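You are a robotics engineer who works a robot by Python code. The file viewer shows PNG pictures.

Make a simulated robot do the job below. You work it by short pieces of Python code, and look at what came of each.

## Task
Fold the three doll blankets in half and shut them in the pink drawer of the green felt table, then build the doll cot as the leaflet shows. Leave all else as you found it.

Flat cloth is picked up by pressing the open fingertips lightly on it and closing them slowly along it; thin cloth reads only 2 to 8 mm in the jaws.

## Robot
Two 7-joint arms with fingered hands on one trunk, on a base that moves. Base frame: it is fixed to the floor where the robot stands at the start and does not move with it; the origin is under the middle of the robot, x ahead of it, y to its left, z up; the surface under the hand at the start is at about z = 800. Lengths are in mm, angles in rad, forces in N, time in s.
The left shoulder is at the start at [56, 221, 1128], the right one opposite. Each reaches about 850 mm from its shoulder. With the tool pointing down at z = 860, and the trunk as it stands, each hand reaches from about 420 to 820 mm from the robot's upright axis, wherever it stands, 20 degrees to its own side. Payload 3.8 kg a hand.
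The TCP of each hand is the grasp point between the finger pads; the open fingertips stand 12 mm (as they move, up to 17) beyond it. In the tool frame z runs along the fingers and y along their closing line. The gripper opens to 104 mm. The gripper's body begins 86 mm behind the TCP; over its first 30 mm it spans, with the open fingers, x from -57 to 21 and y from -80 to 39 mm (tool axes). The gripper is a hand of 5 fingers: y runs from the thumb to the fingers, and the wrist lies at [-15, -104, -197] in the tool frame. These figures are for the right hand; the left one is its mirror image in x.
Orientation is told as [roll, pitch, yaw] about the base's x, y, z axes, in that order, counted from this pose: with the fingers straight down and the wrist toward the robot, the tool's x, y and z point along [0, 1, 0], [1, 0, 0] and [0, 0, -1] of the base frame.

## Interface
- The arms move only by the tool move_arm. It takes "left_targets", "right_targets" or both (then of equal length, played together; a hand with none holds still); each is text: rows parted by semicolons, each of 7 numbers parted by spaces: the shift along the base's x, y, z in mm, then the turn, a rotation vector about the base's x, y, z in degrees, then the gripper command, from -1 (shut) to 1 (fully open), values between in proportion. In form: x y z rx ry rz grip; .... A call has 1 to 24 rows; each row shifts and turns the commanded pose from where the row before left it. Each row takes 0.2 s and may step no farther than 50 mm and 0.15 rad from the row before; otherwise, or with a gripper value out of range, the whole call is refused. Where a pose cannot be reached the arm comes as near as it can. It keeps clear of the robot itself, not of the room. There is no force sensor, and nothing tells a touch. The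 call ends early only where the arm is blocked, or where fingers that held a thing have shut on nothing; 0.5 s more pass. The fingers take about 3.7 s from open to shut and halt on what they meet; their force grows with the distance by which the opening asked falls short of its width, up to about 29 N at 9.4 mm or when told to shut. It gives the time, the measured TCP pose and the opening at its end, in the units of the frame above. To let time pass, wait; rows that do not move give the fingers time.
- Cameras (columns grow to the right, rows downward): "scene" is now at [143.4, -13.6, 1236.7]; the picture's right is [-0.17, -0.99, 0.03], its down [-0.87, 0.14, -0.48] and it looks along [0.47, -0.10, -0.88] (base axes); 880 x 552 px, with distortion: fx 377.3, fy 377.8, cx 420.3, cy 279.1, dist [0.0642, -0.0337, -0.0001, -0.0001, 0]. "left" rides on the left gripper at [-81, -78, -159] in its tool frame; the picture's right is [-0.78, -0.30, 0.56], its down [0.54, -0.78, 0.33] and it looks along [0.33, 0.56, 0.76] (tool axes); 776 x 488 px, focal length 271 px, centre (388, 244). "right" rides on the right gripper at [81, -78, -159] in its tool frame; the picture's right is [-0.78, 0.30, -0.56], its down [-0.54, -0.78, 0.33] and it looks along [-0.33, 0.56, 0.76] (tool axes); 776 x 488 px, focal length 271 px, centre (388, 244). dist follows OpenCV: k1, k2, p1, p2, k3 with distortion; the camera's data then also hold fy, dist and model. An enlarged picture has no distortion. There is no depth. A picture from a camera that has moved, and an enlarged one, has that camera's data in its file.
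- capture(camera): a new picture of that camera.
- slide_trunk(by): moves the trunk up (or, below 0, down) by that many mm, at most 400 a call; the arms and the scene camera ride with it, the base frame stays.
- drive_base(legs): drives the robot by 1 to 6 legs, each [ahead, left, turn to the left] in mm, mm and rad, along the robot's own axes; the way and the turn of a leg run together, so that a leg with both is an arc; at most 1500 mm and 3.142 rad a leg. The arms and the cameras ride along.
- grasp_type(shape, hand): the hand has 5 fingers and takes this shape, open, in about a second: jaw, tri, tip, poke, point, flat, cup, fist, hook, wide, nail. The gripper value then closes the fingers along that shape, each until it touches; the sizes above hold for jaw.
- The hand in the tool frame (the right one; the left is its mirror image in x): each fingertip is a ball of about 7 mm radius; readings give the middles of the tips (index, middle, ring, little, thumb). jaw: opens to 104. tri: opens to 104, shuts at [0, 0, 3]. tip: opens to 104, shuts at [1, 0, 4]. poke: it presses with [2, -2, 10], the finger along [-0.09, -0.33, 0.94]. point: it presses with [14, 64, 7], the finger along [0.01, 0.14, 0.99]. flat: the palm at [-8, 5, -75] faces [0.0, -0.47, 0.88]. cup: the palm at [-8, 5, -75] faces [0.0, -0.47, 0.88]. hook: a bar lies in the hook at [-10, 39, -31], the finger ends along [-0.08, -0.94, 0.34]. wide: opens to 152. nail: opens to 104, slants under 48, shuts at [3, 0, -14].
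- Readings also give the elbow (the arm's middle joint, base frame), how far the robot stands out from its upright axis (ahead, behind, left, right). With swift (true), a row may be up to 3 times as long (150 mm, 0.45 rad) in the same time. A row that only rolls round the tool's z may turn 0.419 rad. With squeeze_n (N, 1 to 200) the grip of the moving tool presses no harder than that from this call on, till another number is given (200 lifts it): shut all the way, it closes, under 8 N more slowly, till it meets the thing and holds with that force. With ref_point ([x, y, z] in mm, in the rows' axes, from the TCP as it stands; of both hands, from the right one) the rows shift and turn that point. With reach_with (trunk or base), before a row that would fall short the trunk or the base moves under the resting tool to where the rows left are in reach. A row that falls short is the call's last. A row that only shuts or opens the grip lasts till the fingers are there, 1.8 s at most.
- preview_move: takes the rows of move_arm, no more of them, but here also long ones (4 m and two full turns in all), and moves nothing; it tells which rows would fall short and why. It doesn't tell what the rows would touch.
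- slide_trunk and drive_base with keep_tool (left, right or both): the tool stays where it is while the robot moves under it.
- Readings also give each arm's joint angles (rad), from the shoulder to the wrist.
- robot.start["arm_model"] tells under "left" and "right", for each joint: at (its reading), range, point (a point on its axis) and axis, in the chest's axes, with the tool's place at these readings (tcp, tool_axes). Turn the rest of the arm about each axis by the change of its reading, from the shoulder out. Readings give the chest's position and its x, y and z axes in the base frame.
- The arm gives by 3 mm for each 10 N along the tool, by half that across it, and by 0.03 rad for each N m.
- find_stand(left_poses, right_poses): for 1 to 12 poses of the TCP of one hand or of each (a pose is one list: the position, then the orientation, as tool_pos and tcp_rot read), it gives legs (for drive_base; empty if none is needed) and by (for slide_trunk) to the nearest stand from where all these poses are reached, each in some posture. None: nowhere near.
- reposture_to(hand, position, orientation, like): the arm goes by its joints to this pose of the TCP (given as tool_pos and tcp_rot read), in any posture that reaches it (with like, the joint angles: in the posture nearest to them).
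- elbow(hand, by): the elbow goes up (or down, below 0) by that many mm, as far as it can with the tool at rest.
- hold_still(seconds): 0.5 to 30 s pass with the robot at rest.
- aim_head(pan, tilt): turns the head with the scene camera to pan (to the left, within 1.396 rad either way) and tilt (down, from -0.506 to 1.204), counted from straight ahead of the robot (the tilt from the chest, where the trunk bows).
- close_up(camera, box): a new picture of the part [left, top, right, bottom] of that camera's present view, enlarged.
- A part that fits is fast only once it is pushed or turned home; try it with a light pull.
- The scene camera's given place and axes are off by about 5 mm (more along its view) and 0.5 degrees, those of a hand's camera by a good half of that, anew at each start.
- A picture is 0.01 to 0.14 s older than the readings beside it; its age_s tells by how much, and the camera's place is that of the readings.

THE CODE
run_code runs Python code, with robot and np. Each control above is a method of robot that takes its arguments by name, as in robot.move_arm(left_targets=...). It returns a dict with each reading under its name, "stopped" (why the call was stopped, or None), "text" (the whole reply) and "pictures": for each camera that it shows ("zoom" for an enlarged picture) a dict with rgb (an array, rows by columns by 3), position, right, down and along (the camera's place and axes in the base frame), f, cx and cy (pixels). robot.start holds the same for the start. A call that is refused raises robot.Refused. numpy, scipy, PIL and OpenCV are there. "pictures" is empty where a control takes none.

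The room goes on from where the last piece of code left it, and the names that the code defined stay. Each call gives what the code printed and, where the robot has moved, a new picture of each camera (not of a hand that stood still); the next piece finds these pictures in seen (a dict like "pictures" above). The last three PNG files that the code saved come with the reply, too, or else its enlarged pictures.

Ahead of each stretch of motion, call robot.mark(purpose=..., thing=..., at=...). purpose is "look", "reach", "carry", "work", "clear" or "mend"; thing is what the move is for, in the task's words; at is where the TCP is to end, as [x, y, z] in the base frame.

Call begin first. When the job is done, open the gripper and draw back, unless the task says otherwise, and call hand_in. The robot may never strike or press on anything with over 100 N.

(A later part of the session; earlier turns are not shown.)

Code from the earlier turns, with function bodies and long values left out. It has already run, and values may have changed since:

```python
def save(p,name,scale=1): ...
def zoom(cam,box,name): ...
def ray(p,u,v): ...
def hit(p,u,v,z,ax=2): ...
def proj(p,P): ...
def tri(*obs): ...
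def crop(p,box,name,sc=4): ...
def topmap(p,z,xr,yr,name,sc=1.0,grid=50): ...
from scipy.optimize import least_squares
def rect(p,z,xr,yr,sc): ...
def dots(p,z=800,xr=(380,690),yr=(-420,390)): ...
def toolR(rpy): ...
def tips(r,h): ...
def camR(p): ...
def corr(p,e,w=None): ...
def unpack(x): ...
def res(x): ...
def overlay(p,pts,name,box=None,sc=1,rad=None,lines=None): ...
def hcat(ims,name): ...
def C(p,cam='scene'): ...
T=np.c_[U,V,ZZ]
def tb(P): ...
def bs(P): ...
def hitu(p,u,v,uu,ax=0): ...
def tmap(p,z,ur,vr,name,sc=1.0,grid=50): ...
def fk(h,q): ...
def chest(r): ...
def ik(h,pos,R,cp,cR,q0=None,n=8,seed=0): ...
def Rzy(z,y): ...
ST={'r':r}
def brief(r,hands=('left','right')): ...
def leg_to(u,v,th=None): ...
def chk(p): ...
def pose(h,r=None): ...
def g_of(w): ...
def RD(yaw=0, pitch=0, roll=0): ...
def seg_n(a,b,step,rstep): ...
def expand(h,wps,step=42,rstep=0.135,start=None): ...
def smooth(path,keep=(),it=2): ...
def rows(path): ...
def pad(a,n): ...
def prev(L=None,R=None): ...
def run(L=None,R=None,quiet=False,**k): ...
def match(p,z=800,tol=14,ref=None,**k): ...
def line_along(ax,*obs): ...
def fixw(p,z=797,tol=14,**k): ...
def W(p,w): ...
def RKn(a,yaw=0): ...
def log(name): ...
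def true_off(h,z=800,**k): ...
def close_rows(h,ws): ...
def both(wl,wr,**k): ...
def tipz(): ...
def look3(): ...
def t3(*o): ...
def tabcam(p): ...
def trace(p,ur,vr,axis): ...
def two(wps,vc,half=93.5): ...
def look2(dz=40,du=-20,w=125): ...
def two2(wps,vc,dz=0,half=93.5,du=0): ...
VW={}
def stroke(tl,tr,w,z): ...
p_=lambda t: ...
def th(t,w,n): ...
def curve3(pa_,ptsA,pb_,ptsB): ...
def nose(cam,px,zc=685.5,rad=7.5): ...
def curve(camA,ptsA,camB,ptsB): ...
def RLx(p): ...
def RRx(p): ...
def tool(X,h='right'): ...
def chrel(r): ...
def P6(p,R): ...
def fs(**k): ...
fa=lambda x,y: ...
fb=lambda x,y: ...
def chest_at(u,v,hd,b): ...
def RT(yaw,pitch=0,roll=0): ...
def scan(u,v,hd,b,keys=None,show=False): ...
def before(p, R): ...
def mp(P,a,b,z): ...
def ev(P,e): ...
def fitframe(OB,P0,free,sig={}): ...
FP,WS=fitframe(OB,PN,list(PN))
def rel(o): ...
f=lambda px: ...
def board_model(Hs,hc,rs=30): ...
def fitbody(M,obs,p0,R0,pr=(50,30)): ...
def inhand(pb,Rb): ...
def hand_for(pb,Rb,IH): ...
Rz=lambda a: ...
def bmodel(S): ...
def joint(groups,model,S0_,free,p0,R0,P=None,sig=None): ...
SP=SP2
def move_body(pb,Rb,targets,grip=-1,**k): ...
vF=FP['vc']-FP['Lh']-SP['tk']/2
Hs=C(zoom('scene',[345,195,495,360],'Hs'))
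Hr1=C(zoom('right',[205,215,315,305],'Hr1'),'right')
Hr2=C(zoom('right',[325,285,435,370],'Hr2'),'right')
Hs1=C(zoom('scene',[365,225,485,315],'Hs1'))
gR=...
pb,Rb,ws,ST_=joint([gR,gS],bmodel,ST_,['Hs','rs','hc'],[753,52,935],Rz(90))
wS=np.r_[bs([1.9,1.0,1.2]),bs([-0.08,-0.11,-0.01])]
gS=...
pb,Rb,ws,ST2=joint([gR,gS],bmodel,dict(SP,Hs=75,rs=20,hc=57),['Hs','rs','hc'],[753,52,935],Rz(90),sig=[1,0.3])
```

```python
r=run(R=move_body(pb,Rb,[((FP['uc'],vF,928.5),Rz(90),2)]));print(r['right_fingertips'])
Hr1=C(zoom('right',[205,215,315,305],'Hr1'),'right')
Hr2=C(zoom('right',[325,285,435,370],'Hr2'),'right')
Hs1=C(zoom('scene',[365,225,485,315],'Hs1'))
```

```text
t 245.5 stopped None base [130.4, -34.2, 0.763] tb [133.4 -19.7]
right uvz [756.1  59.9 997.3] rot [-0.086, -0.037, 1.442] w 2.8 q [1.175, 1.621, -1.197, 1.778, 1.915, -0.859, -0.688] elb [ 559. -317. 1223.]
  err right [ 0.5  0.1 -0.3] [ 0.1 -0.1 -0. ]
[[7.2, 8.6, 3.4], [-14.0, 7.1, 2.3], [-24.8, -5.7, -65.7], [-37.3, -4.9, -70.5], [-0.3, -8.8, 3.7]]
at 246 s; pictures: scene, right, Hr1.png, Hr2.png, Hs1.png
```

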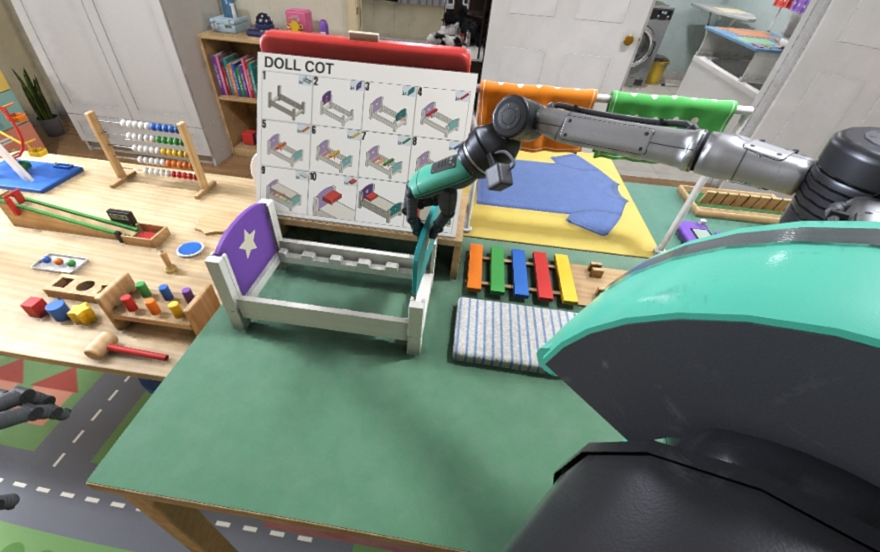

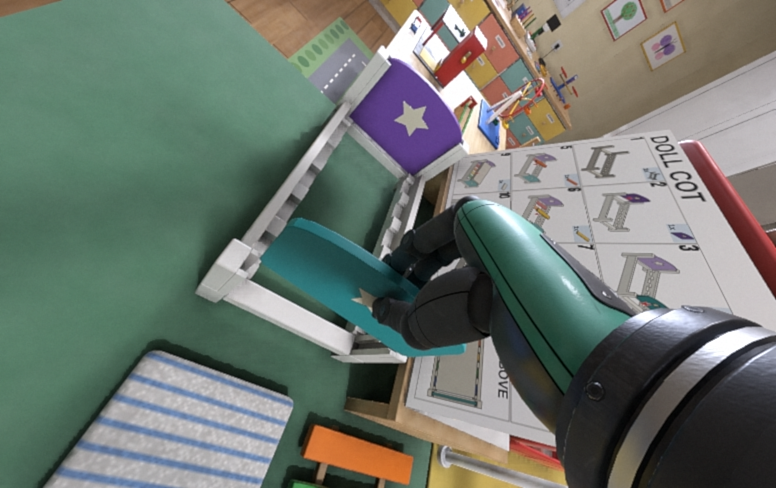

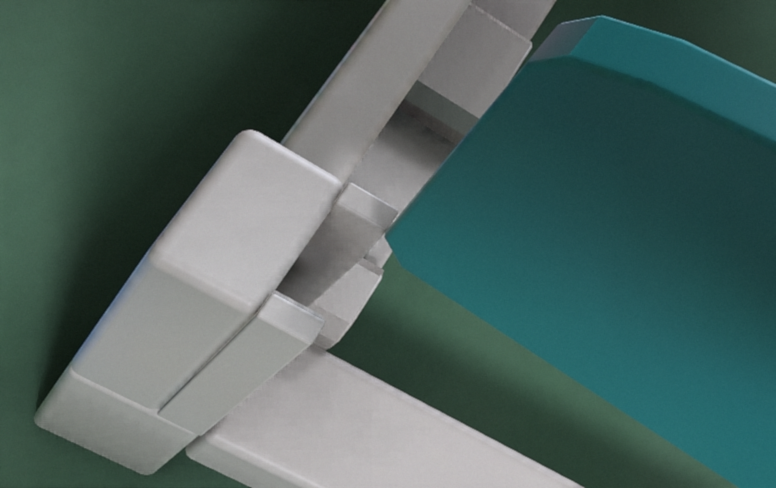

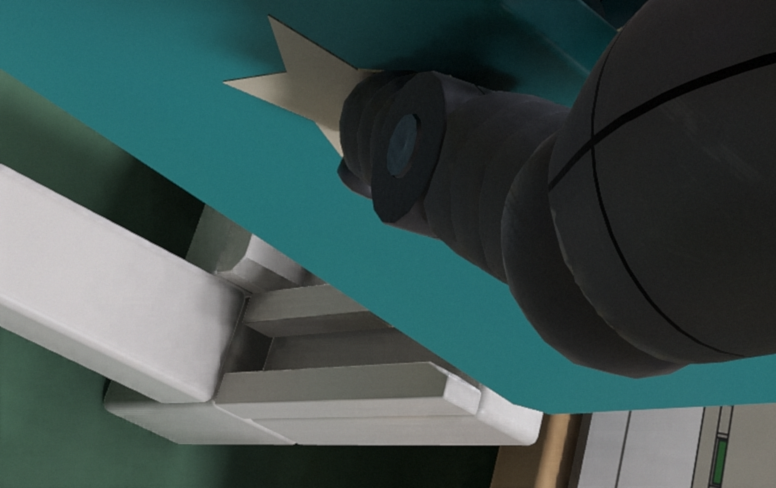

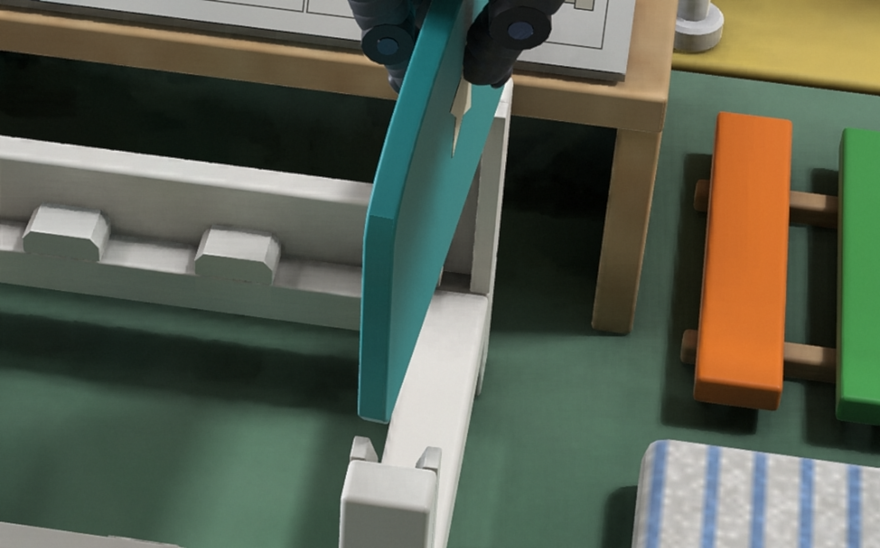

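```python
p0,R0=pose('right')
r=run(R=expand('right',[(p0+[-2,-1,1],None,-1,2),(None,None,-1,1)]),squeeze_n=9);print(r['right_fingertips'])
Hr1=C(zoom('right',[205,215,315,305],'Hr1'),'right')
Hr2=C(zoom('right',[325,285,435,370],'Hr2'),'right')
Hs1=C(zoom('scene',[365,225,485,315],'Hs1'))
```

```text
t 246.6 stopped None base [130.4, -34.2, 0.763] tb [133.4 -19.7]
right uvz [753.9  58.2 998.4] rot [-0.086, -0.037, 1.44] w 2.4 q [1.175, 1.632, -1.197, 1.791, 1.915, -0.857, -0.682] elb [ 557. -319. 1224.]
  err right [-0.2 -0.8  0.1] [ 0.  -0.  -0.1]
[[9.2, 7.9, 4.3], [-9.4, 7.7, 4.7], [-24.8, -5.7, -65.7], [-37.3, -4.9, -70.5], [-1.0, -10.7, 3.1]]
at 247 s; pictures: scene, Hr1.png, Hr2.png, Hs1.png
```

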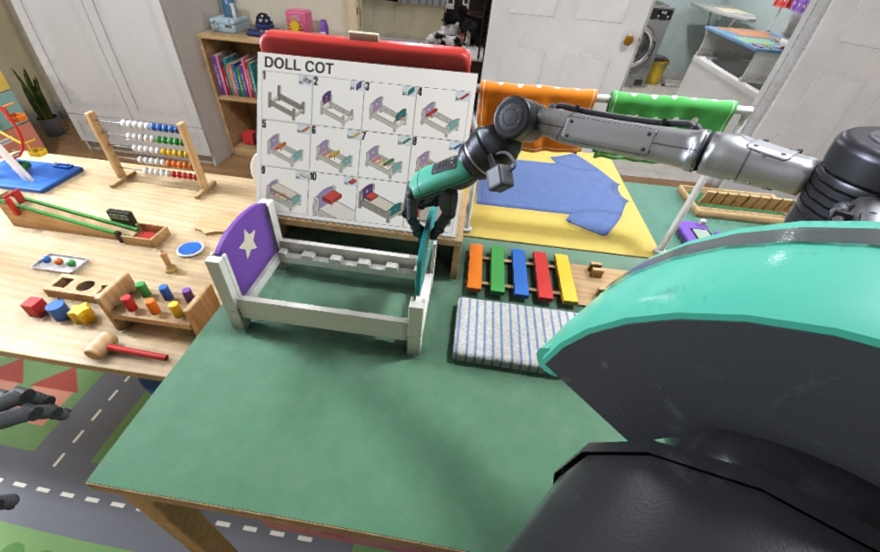

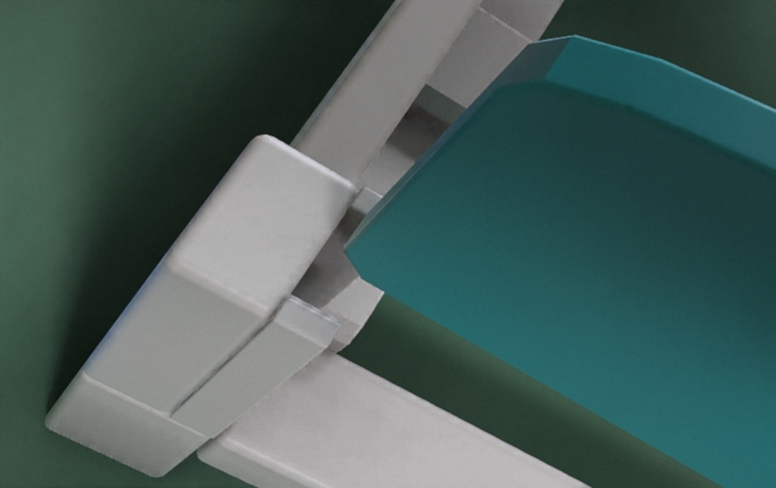

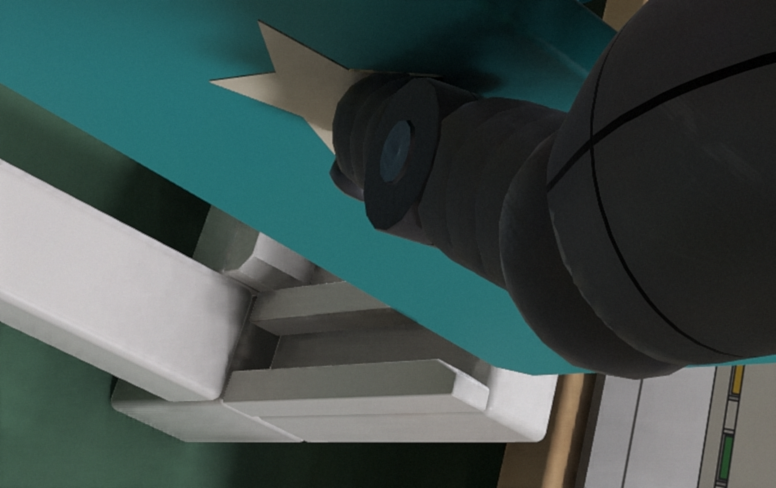

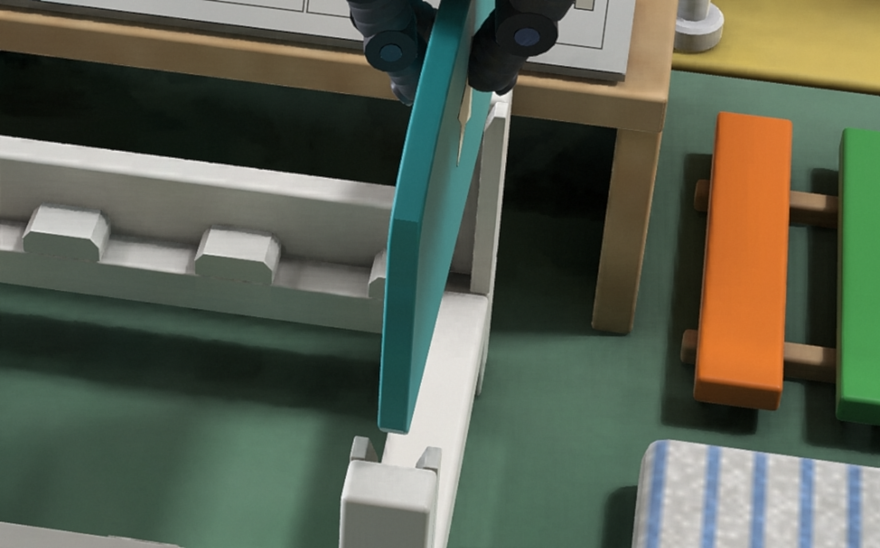

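```python
gR=[(Hr1,[('-Do,-Lh-pw,zf',168,262),('-Do,-Lh+pw,zf',264,131),('-Db,-Lh-pw,zf',269,317),('-Db,-Lh+pw,zf',360,185),('-Dc,-Lh-pw,zf',327,347),('-Dc,-Lh-pw+ct,zf',340,325),('-Do,-Lh-pw,zs',82,373),('-Dc,-Lh-pw,zs',212,440),('-Do,-Lh-pw,0',44,426),('-Dc,-Lh-pw,0',160,479)],[('bL',344,249),('cL',360,277)]),
(Hr2,[('Do,-Lh-pw,zf',540,444),('Dc,-Lh-pw,zf',449,396),('Dc,-Lh-pw+ct,zf',457,372),('Db,-Lh-pw,zf',483,414),('Dc,-Lh-pw,zs',221,402),('Do,-Lh-pw,zs',305,442)],[('cR',494,366),('bR',532,375),('left',258,20),('bl',210,80)])]
gS=[(W(Hs1,wS),gS[0][1],[('bL',408,433),('bLb',378,429),('sL',420,223),('sLb',391,219),('bl',458,166)]),gS[1]]
pb,Rb,ws,ST2=joint([gR,gS],bmodel,dict(SP,Hs=76,rs=19.6,hc=57.3),['Hs'],[753,52,929],Rz(90),sig=[1,0.3])
for k in('cL','cR','sL','sR'): print(k,(pb+Rb@bmodel(ST2)[k]).round(1))
print(vF)
```

```text
fr [0.8 1.4 4.1 3.5 2.8 1.7 1.4 3.5 0.8 0.9] body [3.5 3.7]
  fr [3.  2.8 3.5 2.6 1.6 2.3] body [1.5 0.2 0.7 1.9]
  fr [4.  0.7 4.1 1.8 0.7 0.6 3.3 1.3] body [1.5 2.2 3.1 0.9 1.1]
  fr [1.  1.2 2.7 1.7] body []
  cam [ 0.1 -2.5  1.6] [-0.18  0.41  0.33]
  cam [ 0.3 -0.7  0.1] [-0.09  0.03  0.09]
pose [753.4  52.  929.7] [-1.06 -0.42 88.56] {'Hs': 79.1}
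cL [675.4  54.  928.2]
cR [831.3  50.1 931.1]
sL [ 670.3   53.6 1007.2]
sR [ 833.6   49.4 1010.3]
52.195938555491836
at 247 s; pictures: none, as the robot has not moved
```

```python
robot.mark(purpose='work',thing='teal footboard',at=bs([754,58,918]).tolist())
pa=move_body(pb,Rb,[((FP['uc'],vF,927),Rz(90),1),((FP['uc'],vF,921),Rz(90),1),((FP['uc'],vF,914),Rz(90),1),((FP['uc'],vF,903),Rz(90),1)])
r=run(R=pa);print(r['right_fingertips'])
Hr=C(zoom('right',[190,200,470,400],'Hr'),'right')
Hs1=C(zoom('scene',[365,225,485,315],'Hs1'))
```

```text
t 247.8 stopped None base [130.4, -34.2, 0.763] tb [133.4 -19.7]
right uvz [755.4  59.5 971.3] rot [-0.068, -0.032, 1.466] w 1.8 q [1.138, 1.599, -1.225, 1.744, 1.953, -0.827, -0.759] elb [ 562. -311. 1218.]
  err right [ 0.4  0.7 -0.4] [ 0.1 -0.   0.1]
[[9.2, 7.9, 4.3], [-9.4, 7.7, 4.7], [-24.8, -5.7, -65.7], [-37.3, -4.9, -70.5], [-1.0, -10.7, 3.1]]
at 248 s; pictures: scene, right, Hr.png, Hs1.png
```

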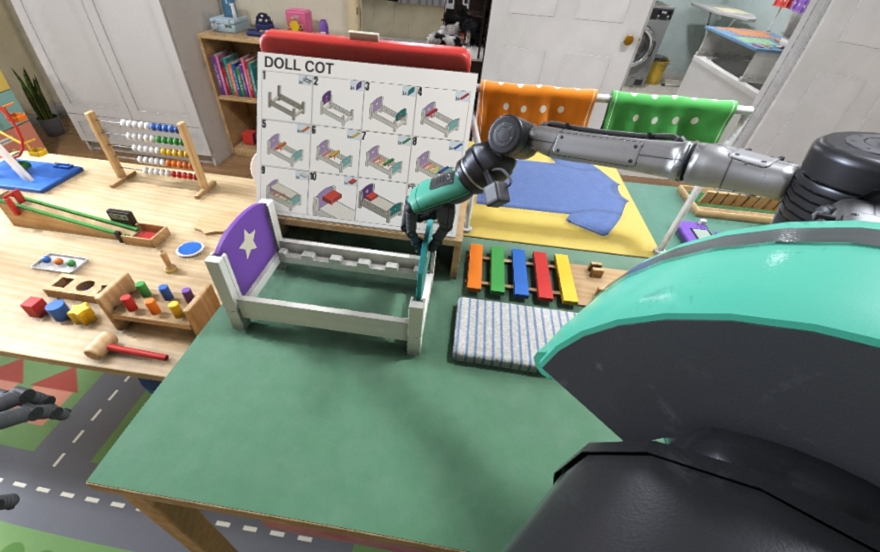

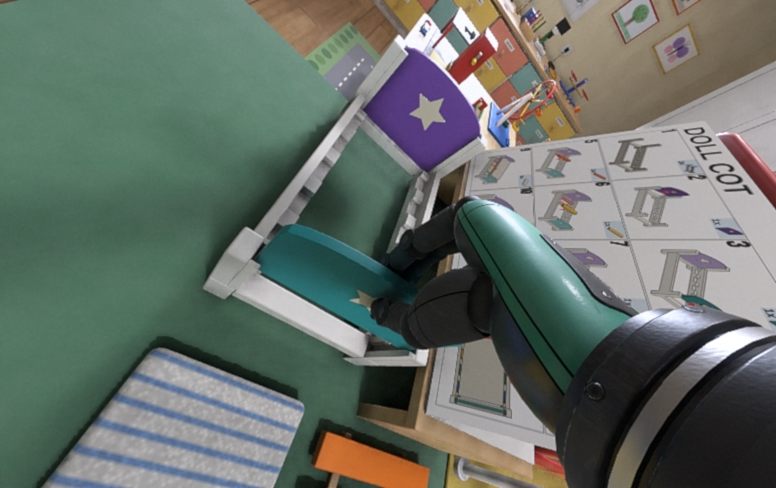

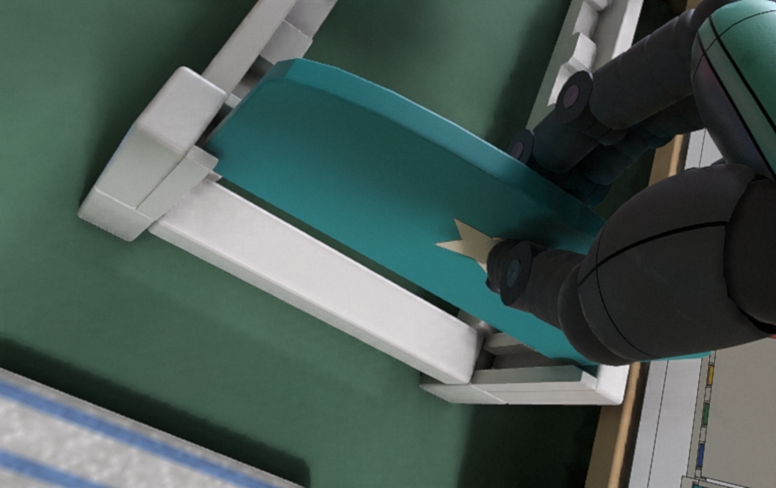

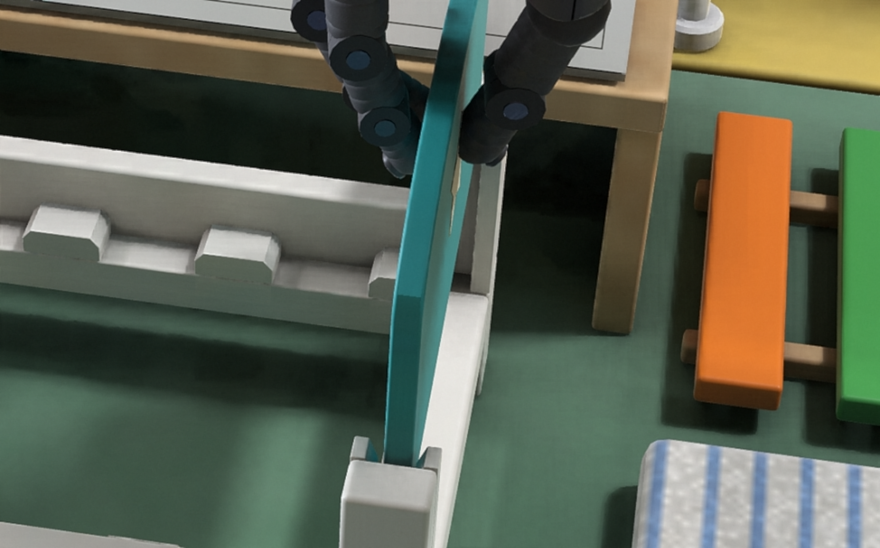

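```python
p1,R1=pa[-1][:2]
pa=expand('right',[(p1+[0,0,-d],None,-1,1) for d in(20,38,49,54,57.5)],start=(p1,R1))
r=run(R=pa);print(r['right_fingertips'])
Hr=C(zoom('right',[190,200,470,400],'Hr'),'right')
Hs1=C(zoom('scene',[365,235,485,355],'Hs1'))
SL2=W(VW['SL2'],wS);SL1=VW['SL1']
S2=dict(orange=[(122,87),(194,94),(101,347),(184,355)],green=[(245,103),(317,110),(239,365),(324,373)],blue=[(369,118),(441,126),(380,384),(466,393)],red=[(493,134),(566,141),(523,402),(610,411)],yellow=[(619,149),(692,157),(667,422),(754,431)])
S1_=dict(green=[(170,33),(231,81)],blue=[(270,111),(322,150),None,(47,341)],red=[(359,176),(402,209),(107,374),(189,411)],yellow=[(434,233),(473,261),(240,436),(305,467)])
for k in S1_: print(k,[t3((SL2,*a),(SL1,*b))[0].tolist() for a,b in zip(S2[k],S1_[k]) if b])
for k in S2: X=np.array([tb(hit(SL2,*a,818.5)) for a in S2[k]]);print(k,X.mean(0).round(1),'len',(X[:2,0].mean()-X[2:,0].mean()).round(1),'w',(X[::2,1].mean()-X[1::2,1].mean()).round(1),'yaw',np.degrees((X[:2,1].mean()-X[2:,1].mean())/160).round(2))
print('thickness',hitu(SL2,562,407,833)[2]-hitu(SL2,559,430,833)[2],'rails',tb(hit(SL2,350,333,808)).round(),tb(hit(SL2,345,183,808)).round())
print('easel',tb(hit(SL2,36,302,799)).round(1),hitu(SL2,71,65,tb(hit(SL2,36,302,799))[0]-6).round(1),hitu(SL2,66,106,tb(hit(SL2,36,302,799))[0]-6).round(1))
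```

```text
t 249.1 stopped None base [130.4, -34.2, 0.763] tb [133.4 -19.7]
right uvz [755.4  59.3 917. ] rot [-0.07, -0.033, 1.464] w 2.1 q [1.056, 1.553, -1.283, 1.696, 1.977, -0.7, -0.84] elb [ 569. -304. 1208.]
  err right [0.4 0.5 2.8] [ 0.2 -0.1 -0. ]
[[9.2, 7.9, 4.3], [-9.4, 7.7, 4.7], [-24.8, -5.7, -65.7], [-37.3, -4.9, -70.5], [-1.0, -10.7, 3.1]]
green [[995.1, -81.1, 816.0], [994.8, -110.7, 816.5]]
blue [[993.8, -131.7, 816.9], [993.7, -160.8, 817.4], [835.5, -161.0, 817.5]]
red [[995.6, -182.1, 816.0], [993.6, -210.7, 818.5], [834.4, -181.3, 817.6], [834.6, -211.1, 819.3]]
yellow [[994.8, -232.5, 817.1], [994.6, -261.1, 818.3], [834.6, -231.3, 818.0], [833.9, -260.3, 820.4]]
orange [915.3 -44.5 818.5] len 159.0 w 29.7 yaw -0.1
green [915.3 -94.5 818.5] len 158.3 w 29.8 yaw -0.35
blue [ 915.3 -144.8  818.5] len 158.6 w 29.8 yaw -0.44
red [ 915.8 -195.1  818.5] len 158.1 w 30.0 yaw -0.36
yellow [ 915.8 -245.4  818.5] len 158.6 w 29.8 yaw -0.48
thickness 11.136873232264293 rails [ 873. -122.  808.] [ 963. -122.  808.]
easel [876.5  -5.2 799. ] [870.5  -4.6 913.9] [870.5  -5.  896.4]
at 249 s; pictures: scene, right, Hr.png, Hs1.png
```

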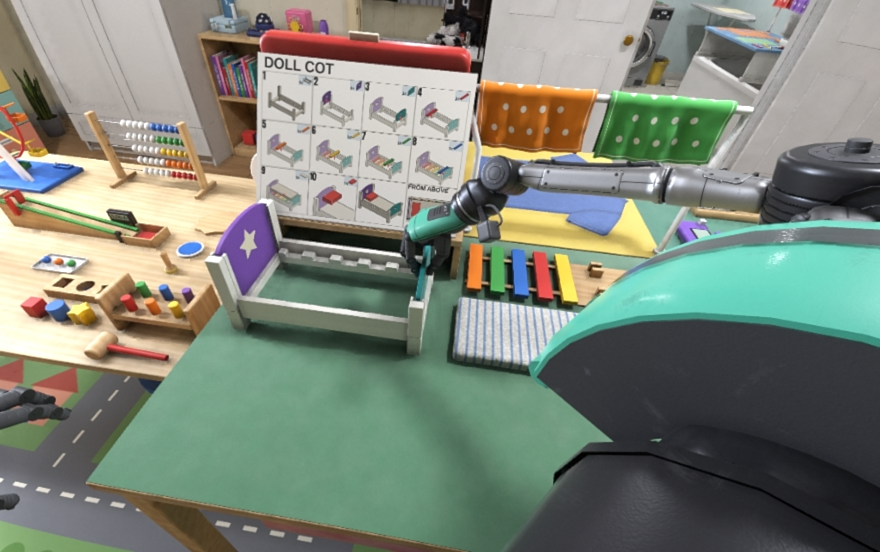

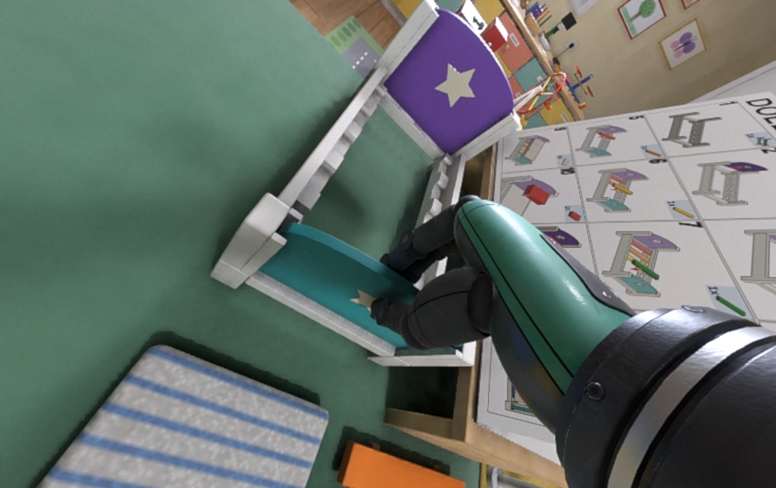

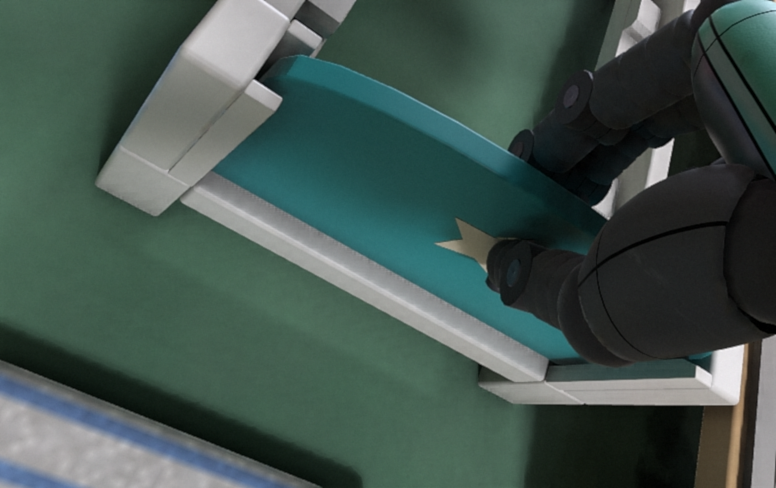

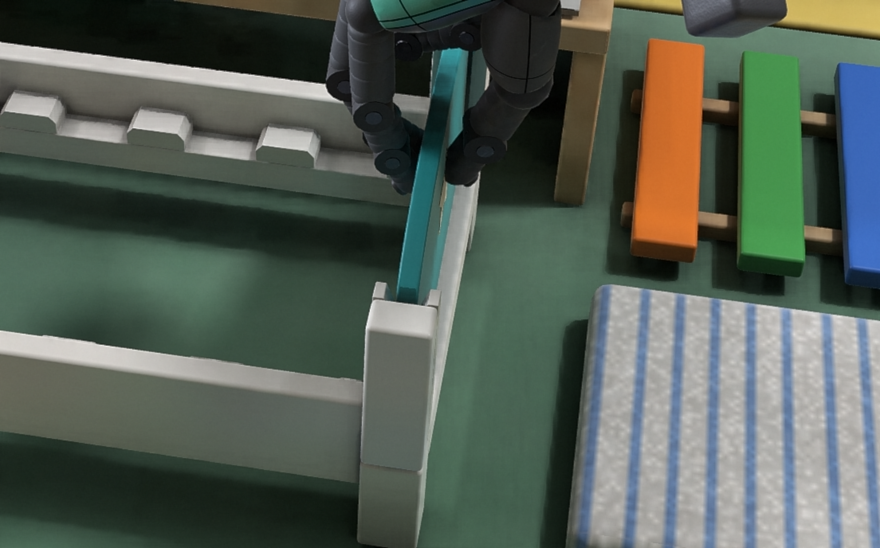

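```python
SLV=dict(orange=-45.3,green=-95.5,blue=-145.8,red=-196.0,yellow=-246.2)
p2=pa[-1][0]
RS=RD(90,-6,-2)
hov=np.array([906,SLV['red']+2.0,838.])
robot.mark(purpose='clear',thing='teal footboard',at=bs([760,50,968]).tolist())
r=run(R=expand('right',[(p2+[0,0,2.5],None,-1,1),(None,None,g_of(26),1),(p2+[0,0,28],None,g_of(34),1),(p2+[2,-2,54],None,None,1)],start=(p2,R1)),squeeze_n=200)
pa=smooth(expand('right',[((775,20,975),RD(90,-3,-3),None,1),((805,-55,962),None,None,2),((862,-150,905),RS,None,3),((898,-189,862),None,None,2),(hov,None,None,1)]),it=1)
q=prev(R=pa+expand('right',[(hov-[0,0,21],None,None,1),((898,-246,817),RD(90,0,-4),None,1)],start=pa[-1][:2])[1:])
if 'row' not in q['text'].split('\n')[0][10:] or 'every row' in q['text'] or 'row 11' in q['text']:
    robot.mark(purpose='reach',thing='red slat',at=bs(hov-[0,0,21]).tolist())
    r=run(R=pa);print(r['right_fingertips'])
    Hr=C(zoom('right',[230,200,480,420],'Hr'),'right')
    Hs=C(zoom('scene',[490,215,600,315],'Hs'))
```

```text
t 251.3 stopped None base [130.4, -34.2, 0.763] tb [133.4 -19.7]
right uvz [756.4  57.3 968.4] rot [-0.068, -0.033, 1.466] w 31.8 q [1.108, 1.6, -1.204, 1.737, 1.962, -0.819, -0.773] elb [ 562. -312. 1219.]
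  err right [-0.7  0.5  0.2] [ 0.2 -0.   0.1]
right hand would fall short: row 8, 9, 10, 11 (row 8: the arm is stretched; short by 5.0 mm and 0.0 rad; the last pose is in reach with the trunk moved by -100.0 mm; with reach_with the robot looks for a place from which the rows are in reach)
right fingertips at the last pose, as now bent (base frame): [[860.0, -318.0, 812.0], [877.0, -320.0, 813.0], [886.0, -352.0, 873.0], [897.0, -354.0, 881.0], [864.0, -367.0, 814.0]]
at 251 s; pictures: scene, right
```

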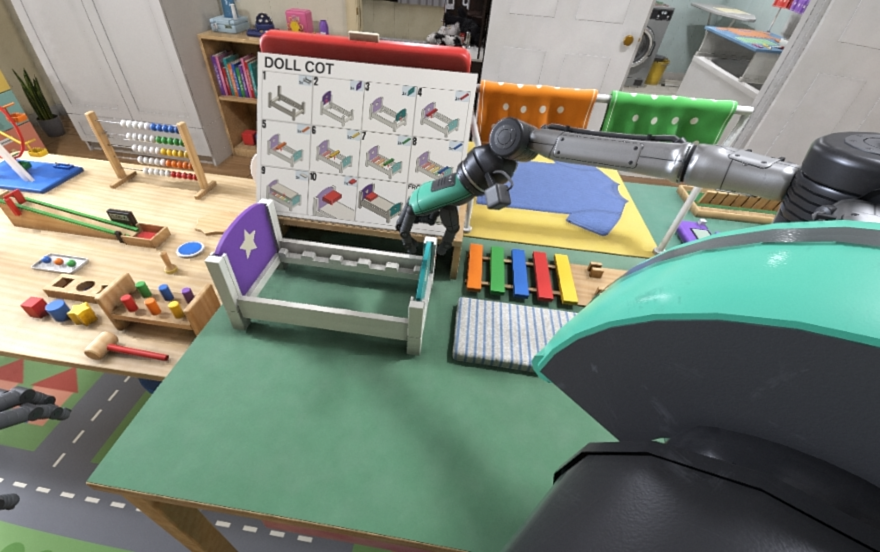

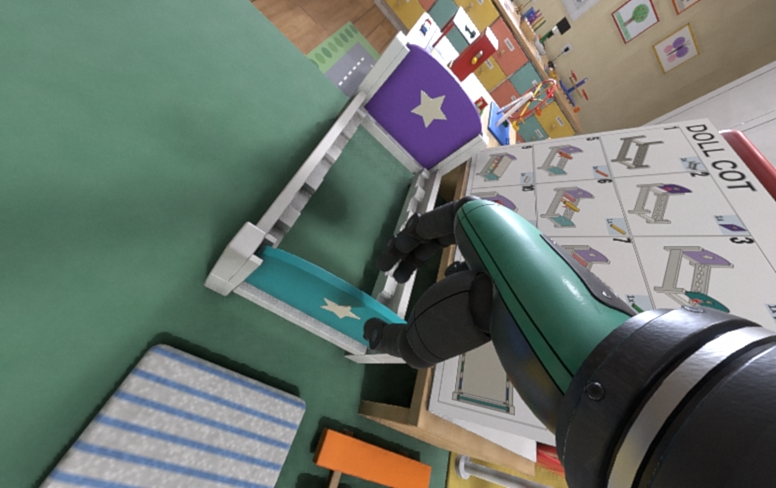

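```python
KP={'red pick':([903,-194,817],RD(90,-6,-3)),'yellow pick':([900,-244,817],RD(90,0,-4)),'red set':([742,340,858],RD(90,-20,-3)),'orange set':([705,281,856],RD(90,-8,-10)),
'matt pick':([720,-155,812],RD(0)),'matt set':([753,221,880],RD(0)),'matt hover':([753,221,970],RD(0)),'pil pick':([685,-415,810],RD(0)),'pil set':([753,335,895],RD(0)),'pil set roll':([753,335,895],RD(0,0,15)),'pil set90':([753,335,895],RD(90,-15,0)),'pil pick90':([685,-415,812],RD(90,-15,0))}
for v0 in(-80,-110,-140,-170):
    cp,cR=chest_at(133,v0,50,85)
    print(v0,[(k,float(o[0]),float(o[2][3])) for k in KP for o in[ik('right',*KP[k],cp,cR,n=2,q0=[1.2,.5,-1,1,.5,-1.2,1.])[0]]])
```

```text
-80 [('red pick', 8.2, 0.19), ('yellow pick', 5.8, 0.19), ('red set', 0.0, 0.71), ('orange set', 0.0, 1.27), ('matt pick', 0.0, 2.1), ('matt set', 0.0, 1.25), ('matt hover', 0.0, 1.35), ('pil pick', 0.0, 1.91), ('pil set', 1.2, 0.19), ('pil set roll', 0.0, 0.89), ('pil set90', 0.0, 0.64), ('pil pick90', 0.0, 0.93)]
-110 [('red pick', 4.8, 0.19), ('yellow pick', 1.4, 0.19), ('red set', 0.0, 0.36), ('orange set', 0.0, 1.14), ('matt pick', 0.0, 2.09), ('matt set', 0.0, 1.09), ('matt hover', 0.0, 1.2), ('pil pick', 0.0, 1.98), ('pil set', 19.2, 0.19), ('pil set roll', 0.0, 0.6), ('pil set90', 2.6, 0.19), ('pil pick90', 0.0, 1.08)]
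-140 [('red pick', 2.3, 0.19), ('yellow pick', 0.0, 0.39), ('red set', 14.1, 0.19), ('orange set', 0.0, 0.98), ('matt pick', 0.0, 2.06), ('matt set', 0.0, 0.9), ('matt hover', 0.0, 1.03), ('pil pick', 0.0, 2.04), ('pil set', 37.7, 0.19), ('pil set roll', 9.0, 0.19), ('pil set90', 17.8, 0.19), ('pil pick90', 0.0, 1.2)]
-170 [('red pick', 0.9, 0.19), ('yellow pick', 0.0, 0.48), ('red set', 30.9, 0.19), ('orange set', 0.0, 0.77), ('matt pick', 0.0, 2.03), ('matt set', 0.0, 0.63), ('matt hover', 0.0, 0.81), ('pil pick', 0.0, 2.09), ('pil set', 56.7, 0.19), ('pil set roll', 28.7, 0.19), ('pil set90', 34.0, 0.19), ('pil pick90', 0.0, 1.31)]
at 251 s; pictures: none, as the robot has not moved
```

```python
cp,cR=chest(ST['r']);cp=tb(cp);cR=T.T@cR
for k,(p,R) in {'red':([891,-194,816],RD(90,-5,-10)),'yellow':([890,-244,816.5],RD(90,4,-11)),'blue':([891,-144,816],RD(90,6,-8)),'green':([891,-94,816],RD(90,0,-8)),'orange':([864,-43,816],RD(90,-7,-10)),'red set':([729,340,859],RD(90,-20,-10))}.items():
    print(k,ik('right',p,R,cp,cR,n=2,q0=[.3,1.2,-.4,.8,2.1,-1.1,-1.7])[0])
RS=RD(90,-5,-10);hov=np.array([891,SLV['red']+2.0,838.])
pa=smooth(expand('right',[((775,20,975),RD(90,-3,-4),None,1),((805,-55,962),RD(90,-4,-6),None,2),((855,-150,905),RS,None,3),((885,-189,862),None,None,2),(hov,None,None,1)],start=(p2+[2,-2,54],R1)),it=1)
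q=prev(R=pa+expand('right',[(hov-[0,0,22],None,None,1),((890,-244,816.5),RD(90,4,-11),None,1)],start=pa[-1][:2])[1:])
```

```text
red (np.float64(0.0), np.float64(0.49), array([ 0.29,  1.08,  0.14,  0.53,  1.78, -1.32, -1.9 ]), array([ 559., -264., 1094.]))
yellow (np.float64(0.0), np.float64(0.56), array([ 0.14,  1.16,  0.12,  0.59,  1.8 , -1.26, -1.88]), array([ 553., -285., 1107.]))
blue (np.float64(0.0), np.float64(0.76), array([ 0.3 ,  1.17, -0.19,  0.8 ,  1.8 , -1.14, -1.59]), array([ 563., -270., 1109.]))
green (np.float64(0.0), np.float64(0.76), array([ 0.36,  1.1 , -0.19,  0.8 ,  1.81, -1.13, -1.58]), array([ 565., -255., 1096.]))
orange (np.float64(0.0), np.float64(0.94), array([ 0.13,  0.98,  0.12,  1.05,  1.71, -1.07, -1.49]), array([ 536., -268., 1061.]))
red set (np.float64(0.0), np.float64(0.99), array([ 0.69,  0.59, -0.56,  1.23,  1.2 , -0.63, -0.72]), array([ 544., -110., 1028.]))
every row is in reach
right fingertips at the last pose, as now bent (base frame): [[852.0, -315.0, 809.0], [869.0, -316.0, 812.0], [871.0, -343.0, 876.0], [881.0, -345.0, 885.0], [856.0, -364.0, 815.0]]
at 251 s; pictures: scene
```

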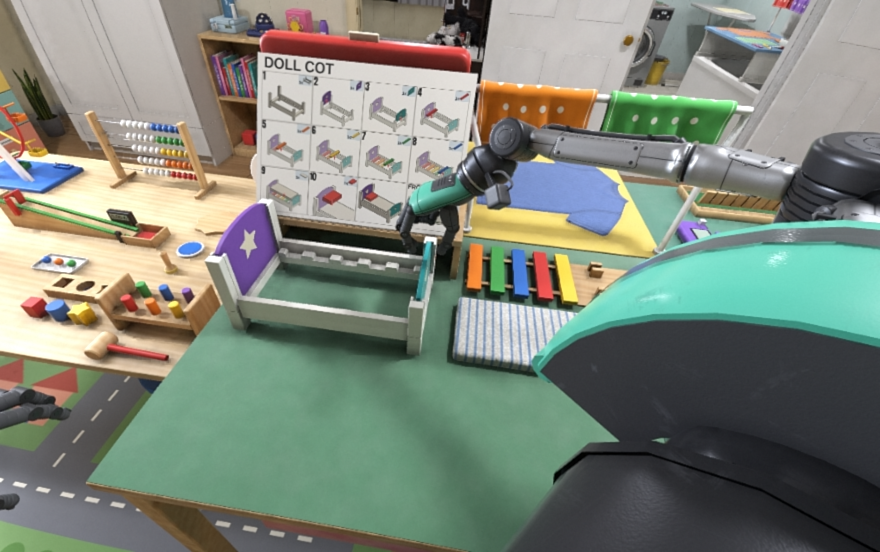

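```python
robot.mark(purpose='reach',thing='red slat',at=bs(hov-[0,0,22]).tolist())
r=run(R=pa);print(r['right_fingertips'],tb(tips(r,'right')).round(1))
Hr=C(zoom('right',[230,200,480,420],'Hr'),'right')
Hs=C(zoom('scene',[490,215,600,315],'Hs'))
```

```text
t 254.4 stopped None base [130.5, -34.2, 0.763] tb [133.5 -19.7]
right uvz [ 891.1 -193.7  838.1] rot [-0.173, -0.087, 1.459] w 31.8 q [0.609, 1.412, -1.131, 0.667, 2.815, -1.103, -2.021] elb [ 573. -286. 1162.]
  err right [0.1 0.3 0.1] [-0.   0.1 -0.1]
[[8.5, 23.9, 3.9], [-7.9, 24.4, 3.7], [-24.4, -6.8, -55.2], [-36.2, -8.2, -62.0], [0.3, -25.4, 2.4]] [[ 883.5 -169.4  834.9]
 [ 899.6 -169.2  837.9]
 [ 905.6 -205.5  895.9]
 [ 916.1 -207.7  904.4]
 [ 891.2 -218.7  833.5]]
at 254 s; pictures: scene, right, Hr.png, Hs.png
```

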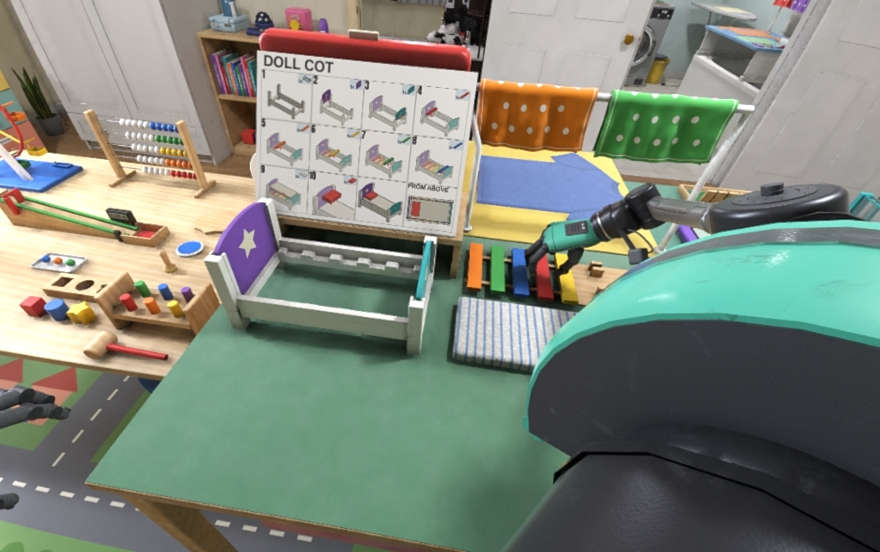

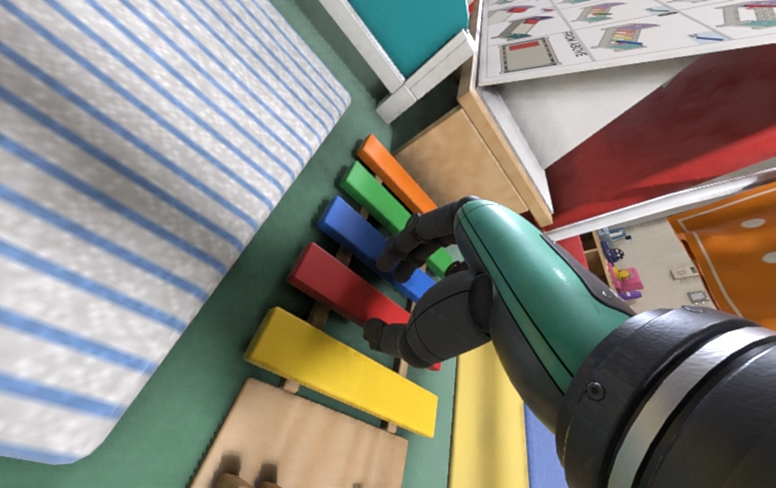

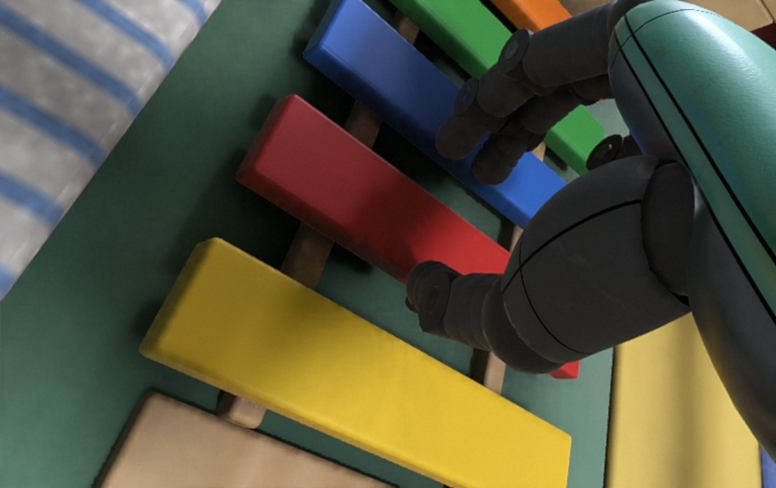

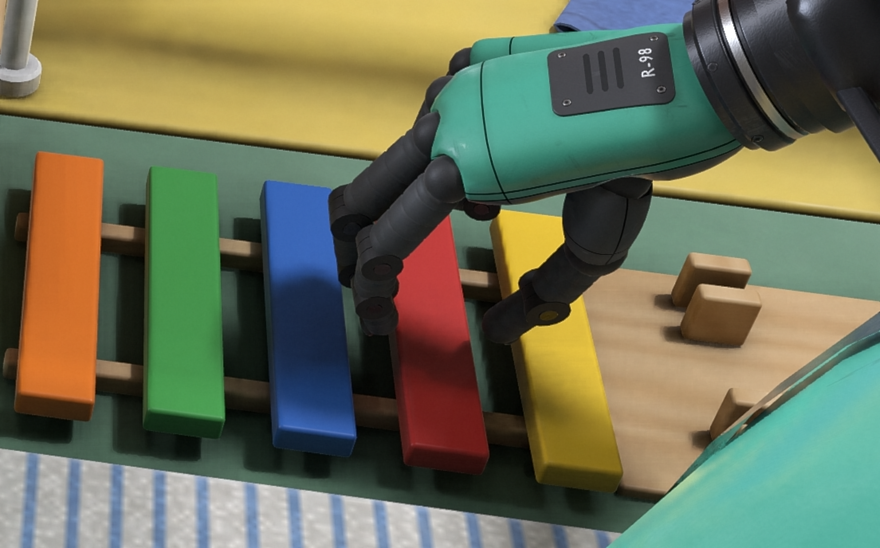

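```python
def slat_pt(name,a,b,dz=0): return bs([915+80*a,SLV[name]+15*b,817.7+dz])
def camfix(cam,obs,sg=(3,.4)):
    f=lambda w:np.r_[np.concatenate([(proj(W(cam,w),P)-[a,b])/1.5 for P,a,b in obs]),w[:3]/sg[0],w[3:]/sg[1]]
    so=least_squares(f,np.zeros(6),loss='soft_l1');w=so.x
    tp=np.array(ST['r']['right_tool_pos']);d=w[:3]+np.cross(np.radians(w[3:]),tp-cam['position'])
    print('res',np.abs(so.fun[:-6]*1.5).max().round(1),'shift at TCP',tb(d).round(1));return w
w=camfix(Hr,[(slat_pt('red',-1,1),295,93),(slat_pt('red',-1,-1),240,177),(slat_pt('yellow',-1,1),216,236),(slat_pt('yellow',-1,-1),142,346),(slat_pt('yellow',1,1),572,434),(slat_pt('red',1,-1),579,378),(slat_pt('blue',-1,-1),311,48)])
w2=camfix(Hs,[(slat_pt('orange',1,1),38,152),(slat_pt('orange',-1,-1),95,406),(slat_pt('green',1,1),150,167),(slat_pt('blue',-1,-1),357,436),(slat_pt('red',-1,1),408,444),(slat_pt('red',-1,-1),489,452),(slat_pt('yellow',-1,-1),623,470),(slat_pt('yellow',1,1),498,210)])
Hsw=W(Hs,w2);Hrw=W(Hr,w)
for nm,a,b in(('index',(376,316),(458,137)),('thumb',(504,323),(432,286))): print(nm,t3((Hsw,*a),(Hrw,*b)))
print('PIP disc',t3((Hsw,382,266),(Hrw,514,52)),'mid PIP',hitu(Hsw,346,226,897))
overlay(Hsw,list(tips(r,'right')),'Hs.png',rad=7);overlay(Hr,list(tips(r,'right')),'Hr.png',rad=7)
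```

```text
res 7.1 shift at TCP [ 3.  -0.7  0.9]
res 4.1 shift at TCP [-1.3  0.3  4.5]
index (array([ 888.8, -167.6,  835.8]), array([0.9, 0.9]))
thumb (array([ 896.1, -218.8,  834.7]), array([1., 1.]))
PIP disc (array([ 871.9, -159.5,  873.9]), array([0.9, 0.9])) mid PIP [ 897.    -148.316  870.84 ]
at 254 s; pictures: Hs.png, Hr.png
```

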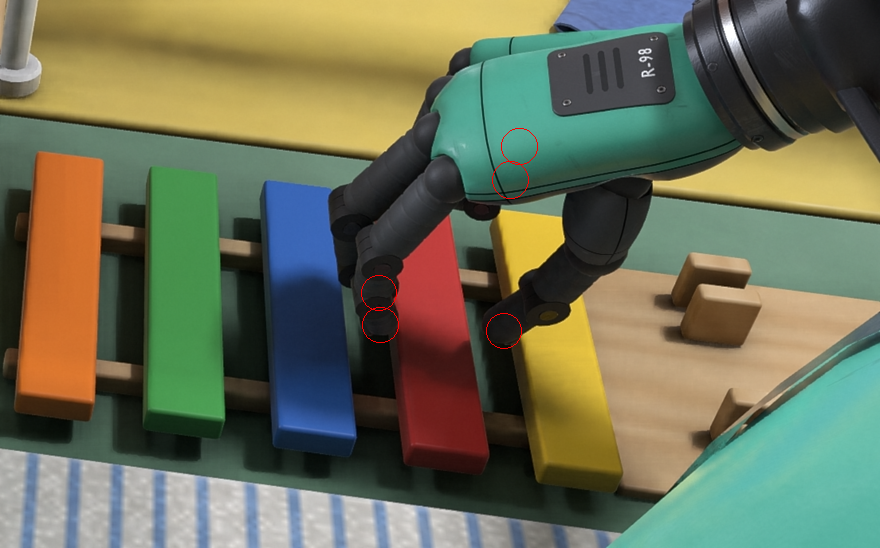

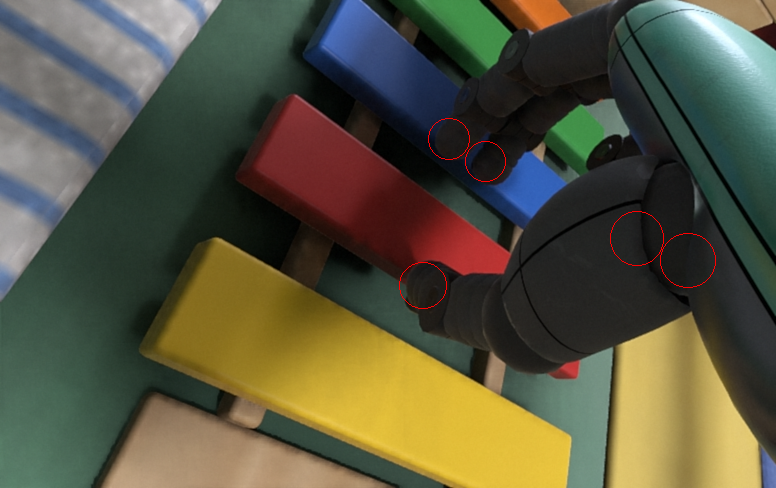

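```python
cr4=W(C(seen['right'],'right'),w)
print('easel foot',t3((SL2,36,302),(cr4,395,156)),'panel top',t3((SL2,66,106),(cr4,459,106)))
gp=np.array([887.5,-196.1,814.8])
r=run(R=expand('right',[(gp+[0,0,12],RS,g_of(35),1),(gp+[0,0,4],None,None,1),(gp,None,None,1)]))
print(r['right_fingertips'])
Hs=C(zoom('scene',[490,215,600,315],'Hs'))
r=run(R=expand('right',[(None,None,g_of(15),1),(None,None,None,1)],start=(gp,RS)),squeeze_n=8);print(r['right_fingertips'])
Hr=C(zoom('right',[230,200,480,420],'Hr'),'right')
```

```text
easel foot (array([877.9,  -4.4, 802.1]), array([3.3, 3.3])) panel top (array([875.7,  -5.1, 894.3]), array([1.4, 1.4]))
t 255.4 stopped None base [130.4, -34.2, 0.763] tb [133.4 -19.7]
right uvz [ 887.6 -196.4  816. ] rot [-0.174, -0.086, 1.458] w 33.2 q [0.585, 1.351, -1.126, 0.592, 2.834, -1.112, -2.066] elb [ 574. -278. 1146.]
  err right [ 0.1 -0.3  1.2] [-0.1  0.  -0.2]
[[9.3, 25.3, 4.4], [-7.9, 24.4, 3.7], [-24.4, -6.8, -55.2], [-36.2, -8.2, -62.0], [0.3, -25.4, 2.4]]
t 256.9 stopped None base [130.4, -34.2, 0.763] tb [133.4 -19.7]
right uvz [ 887.2 -196.   814.6] rot [-0.174, -0.086, 1.459] w 24.8 q [0.585, 1.349, -1.126, 0.592, 2.831, -1.112, -2.066] elb [ 574. -277. 1146.]
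  err right [-0.3  0.1 -0.2] [-0.1  0.  -0.1]
[[9.8, 20.1, 3.3], [-9.2, 19.5, 3.9], [-25.1, -7.3, -62.4], [-36.1, -7.6, -68.3], [0.2, -20.8, 3.1]]
at 257 s; pictures: scene, right, Hs.png, Hr.png
```

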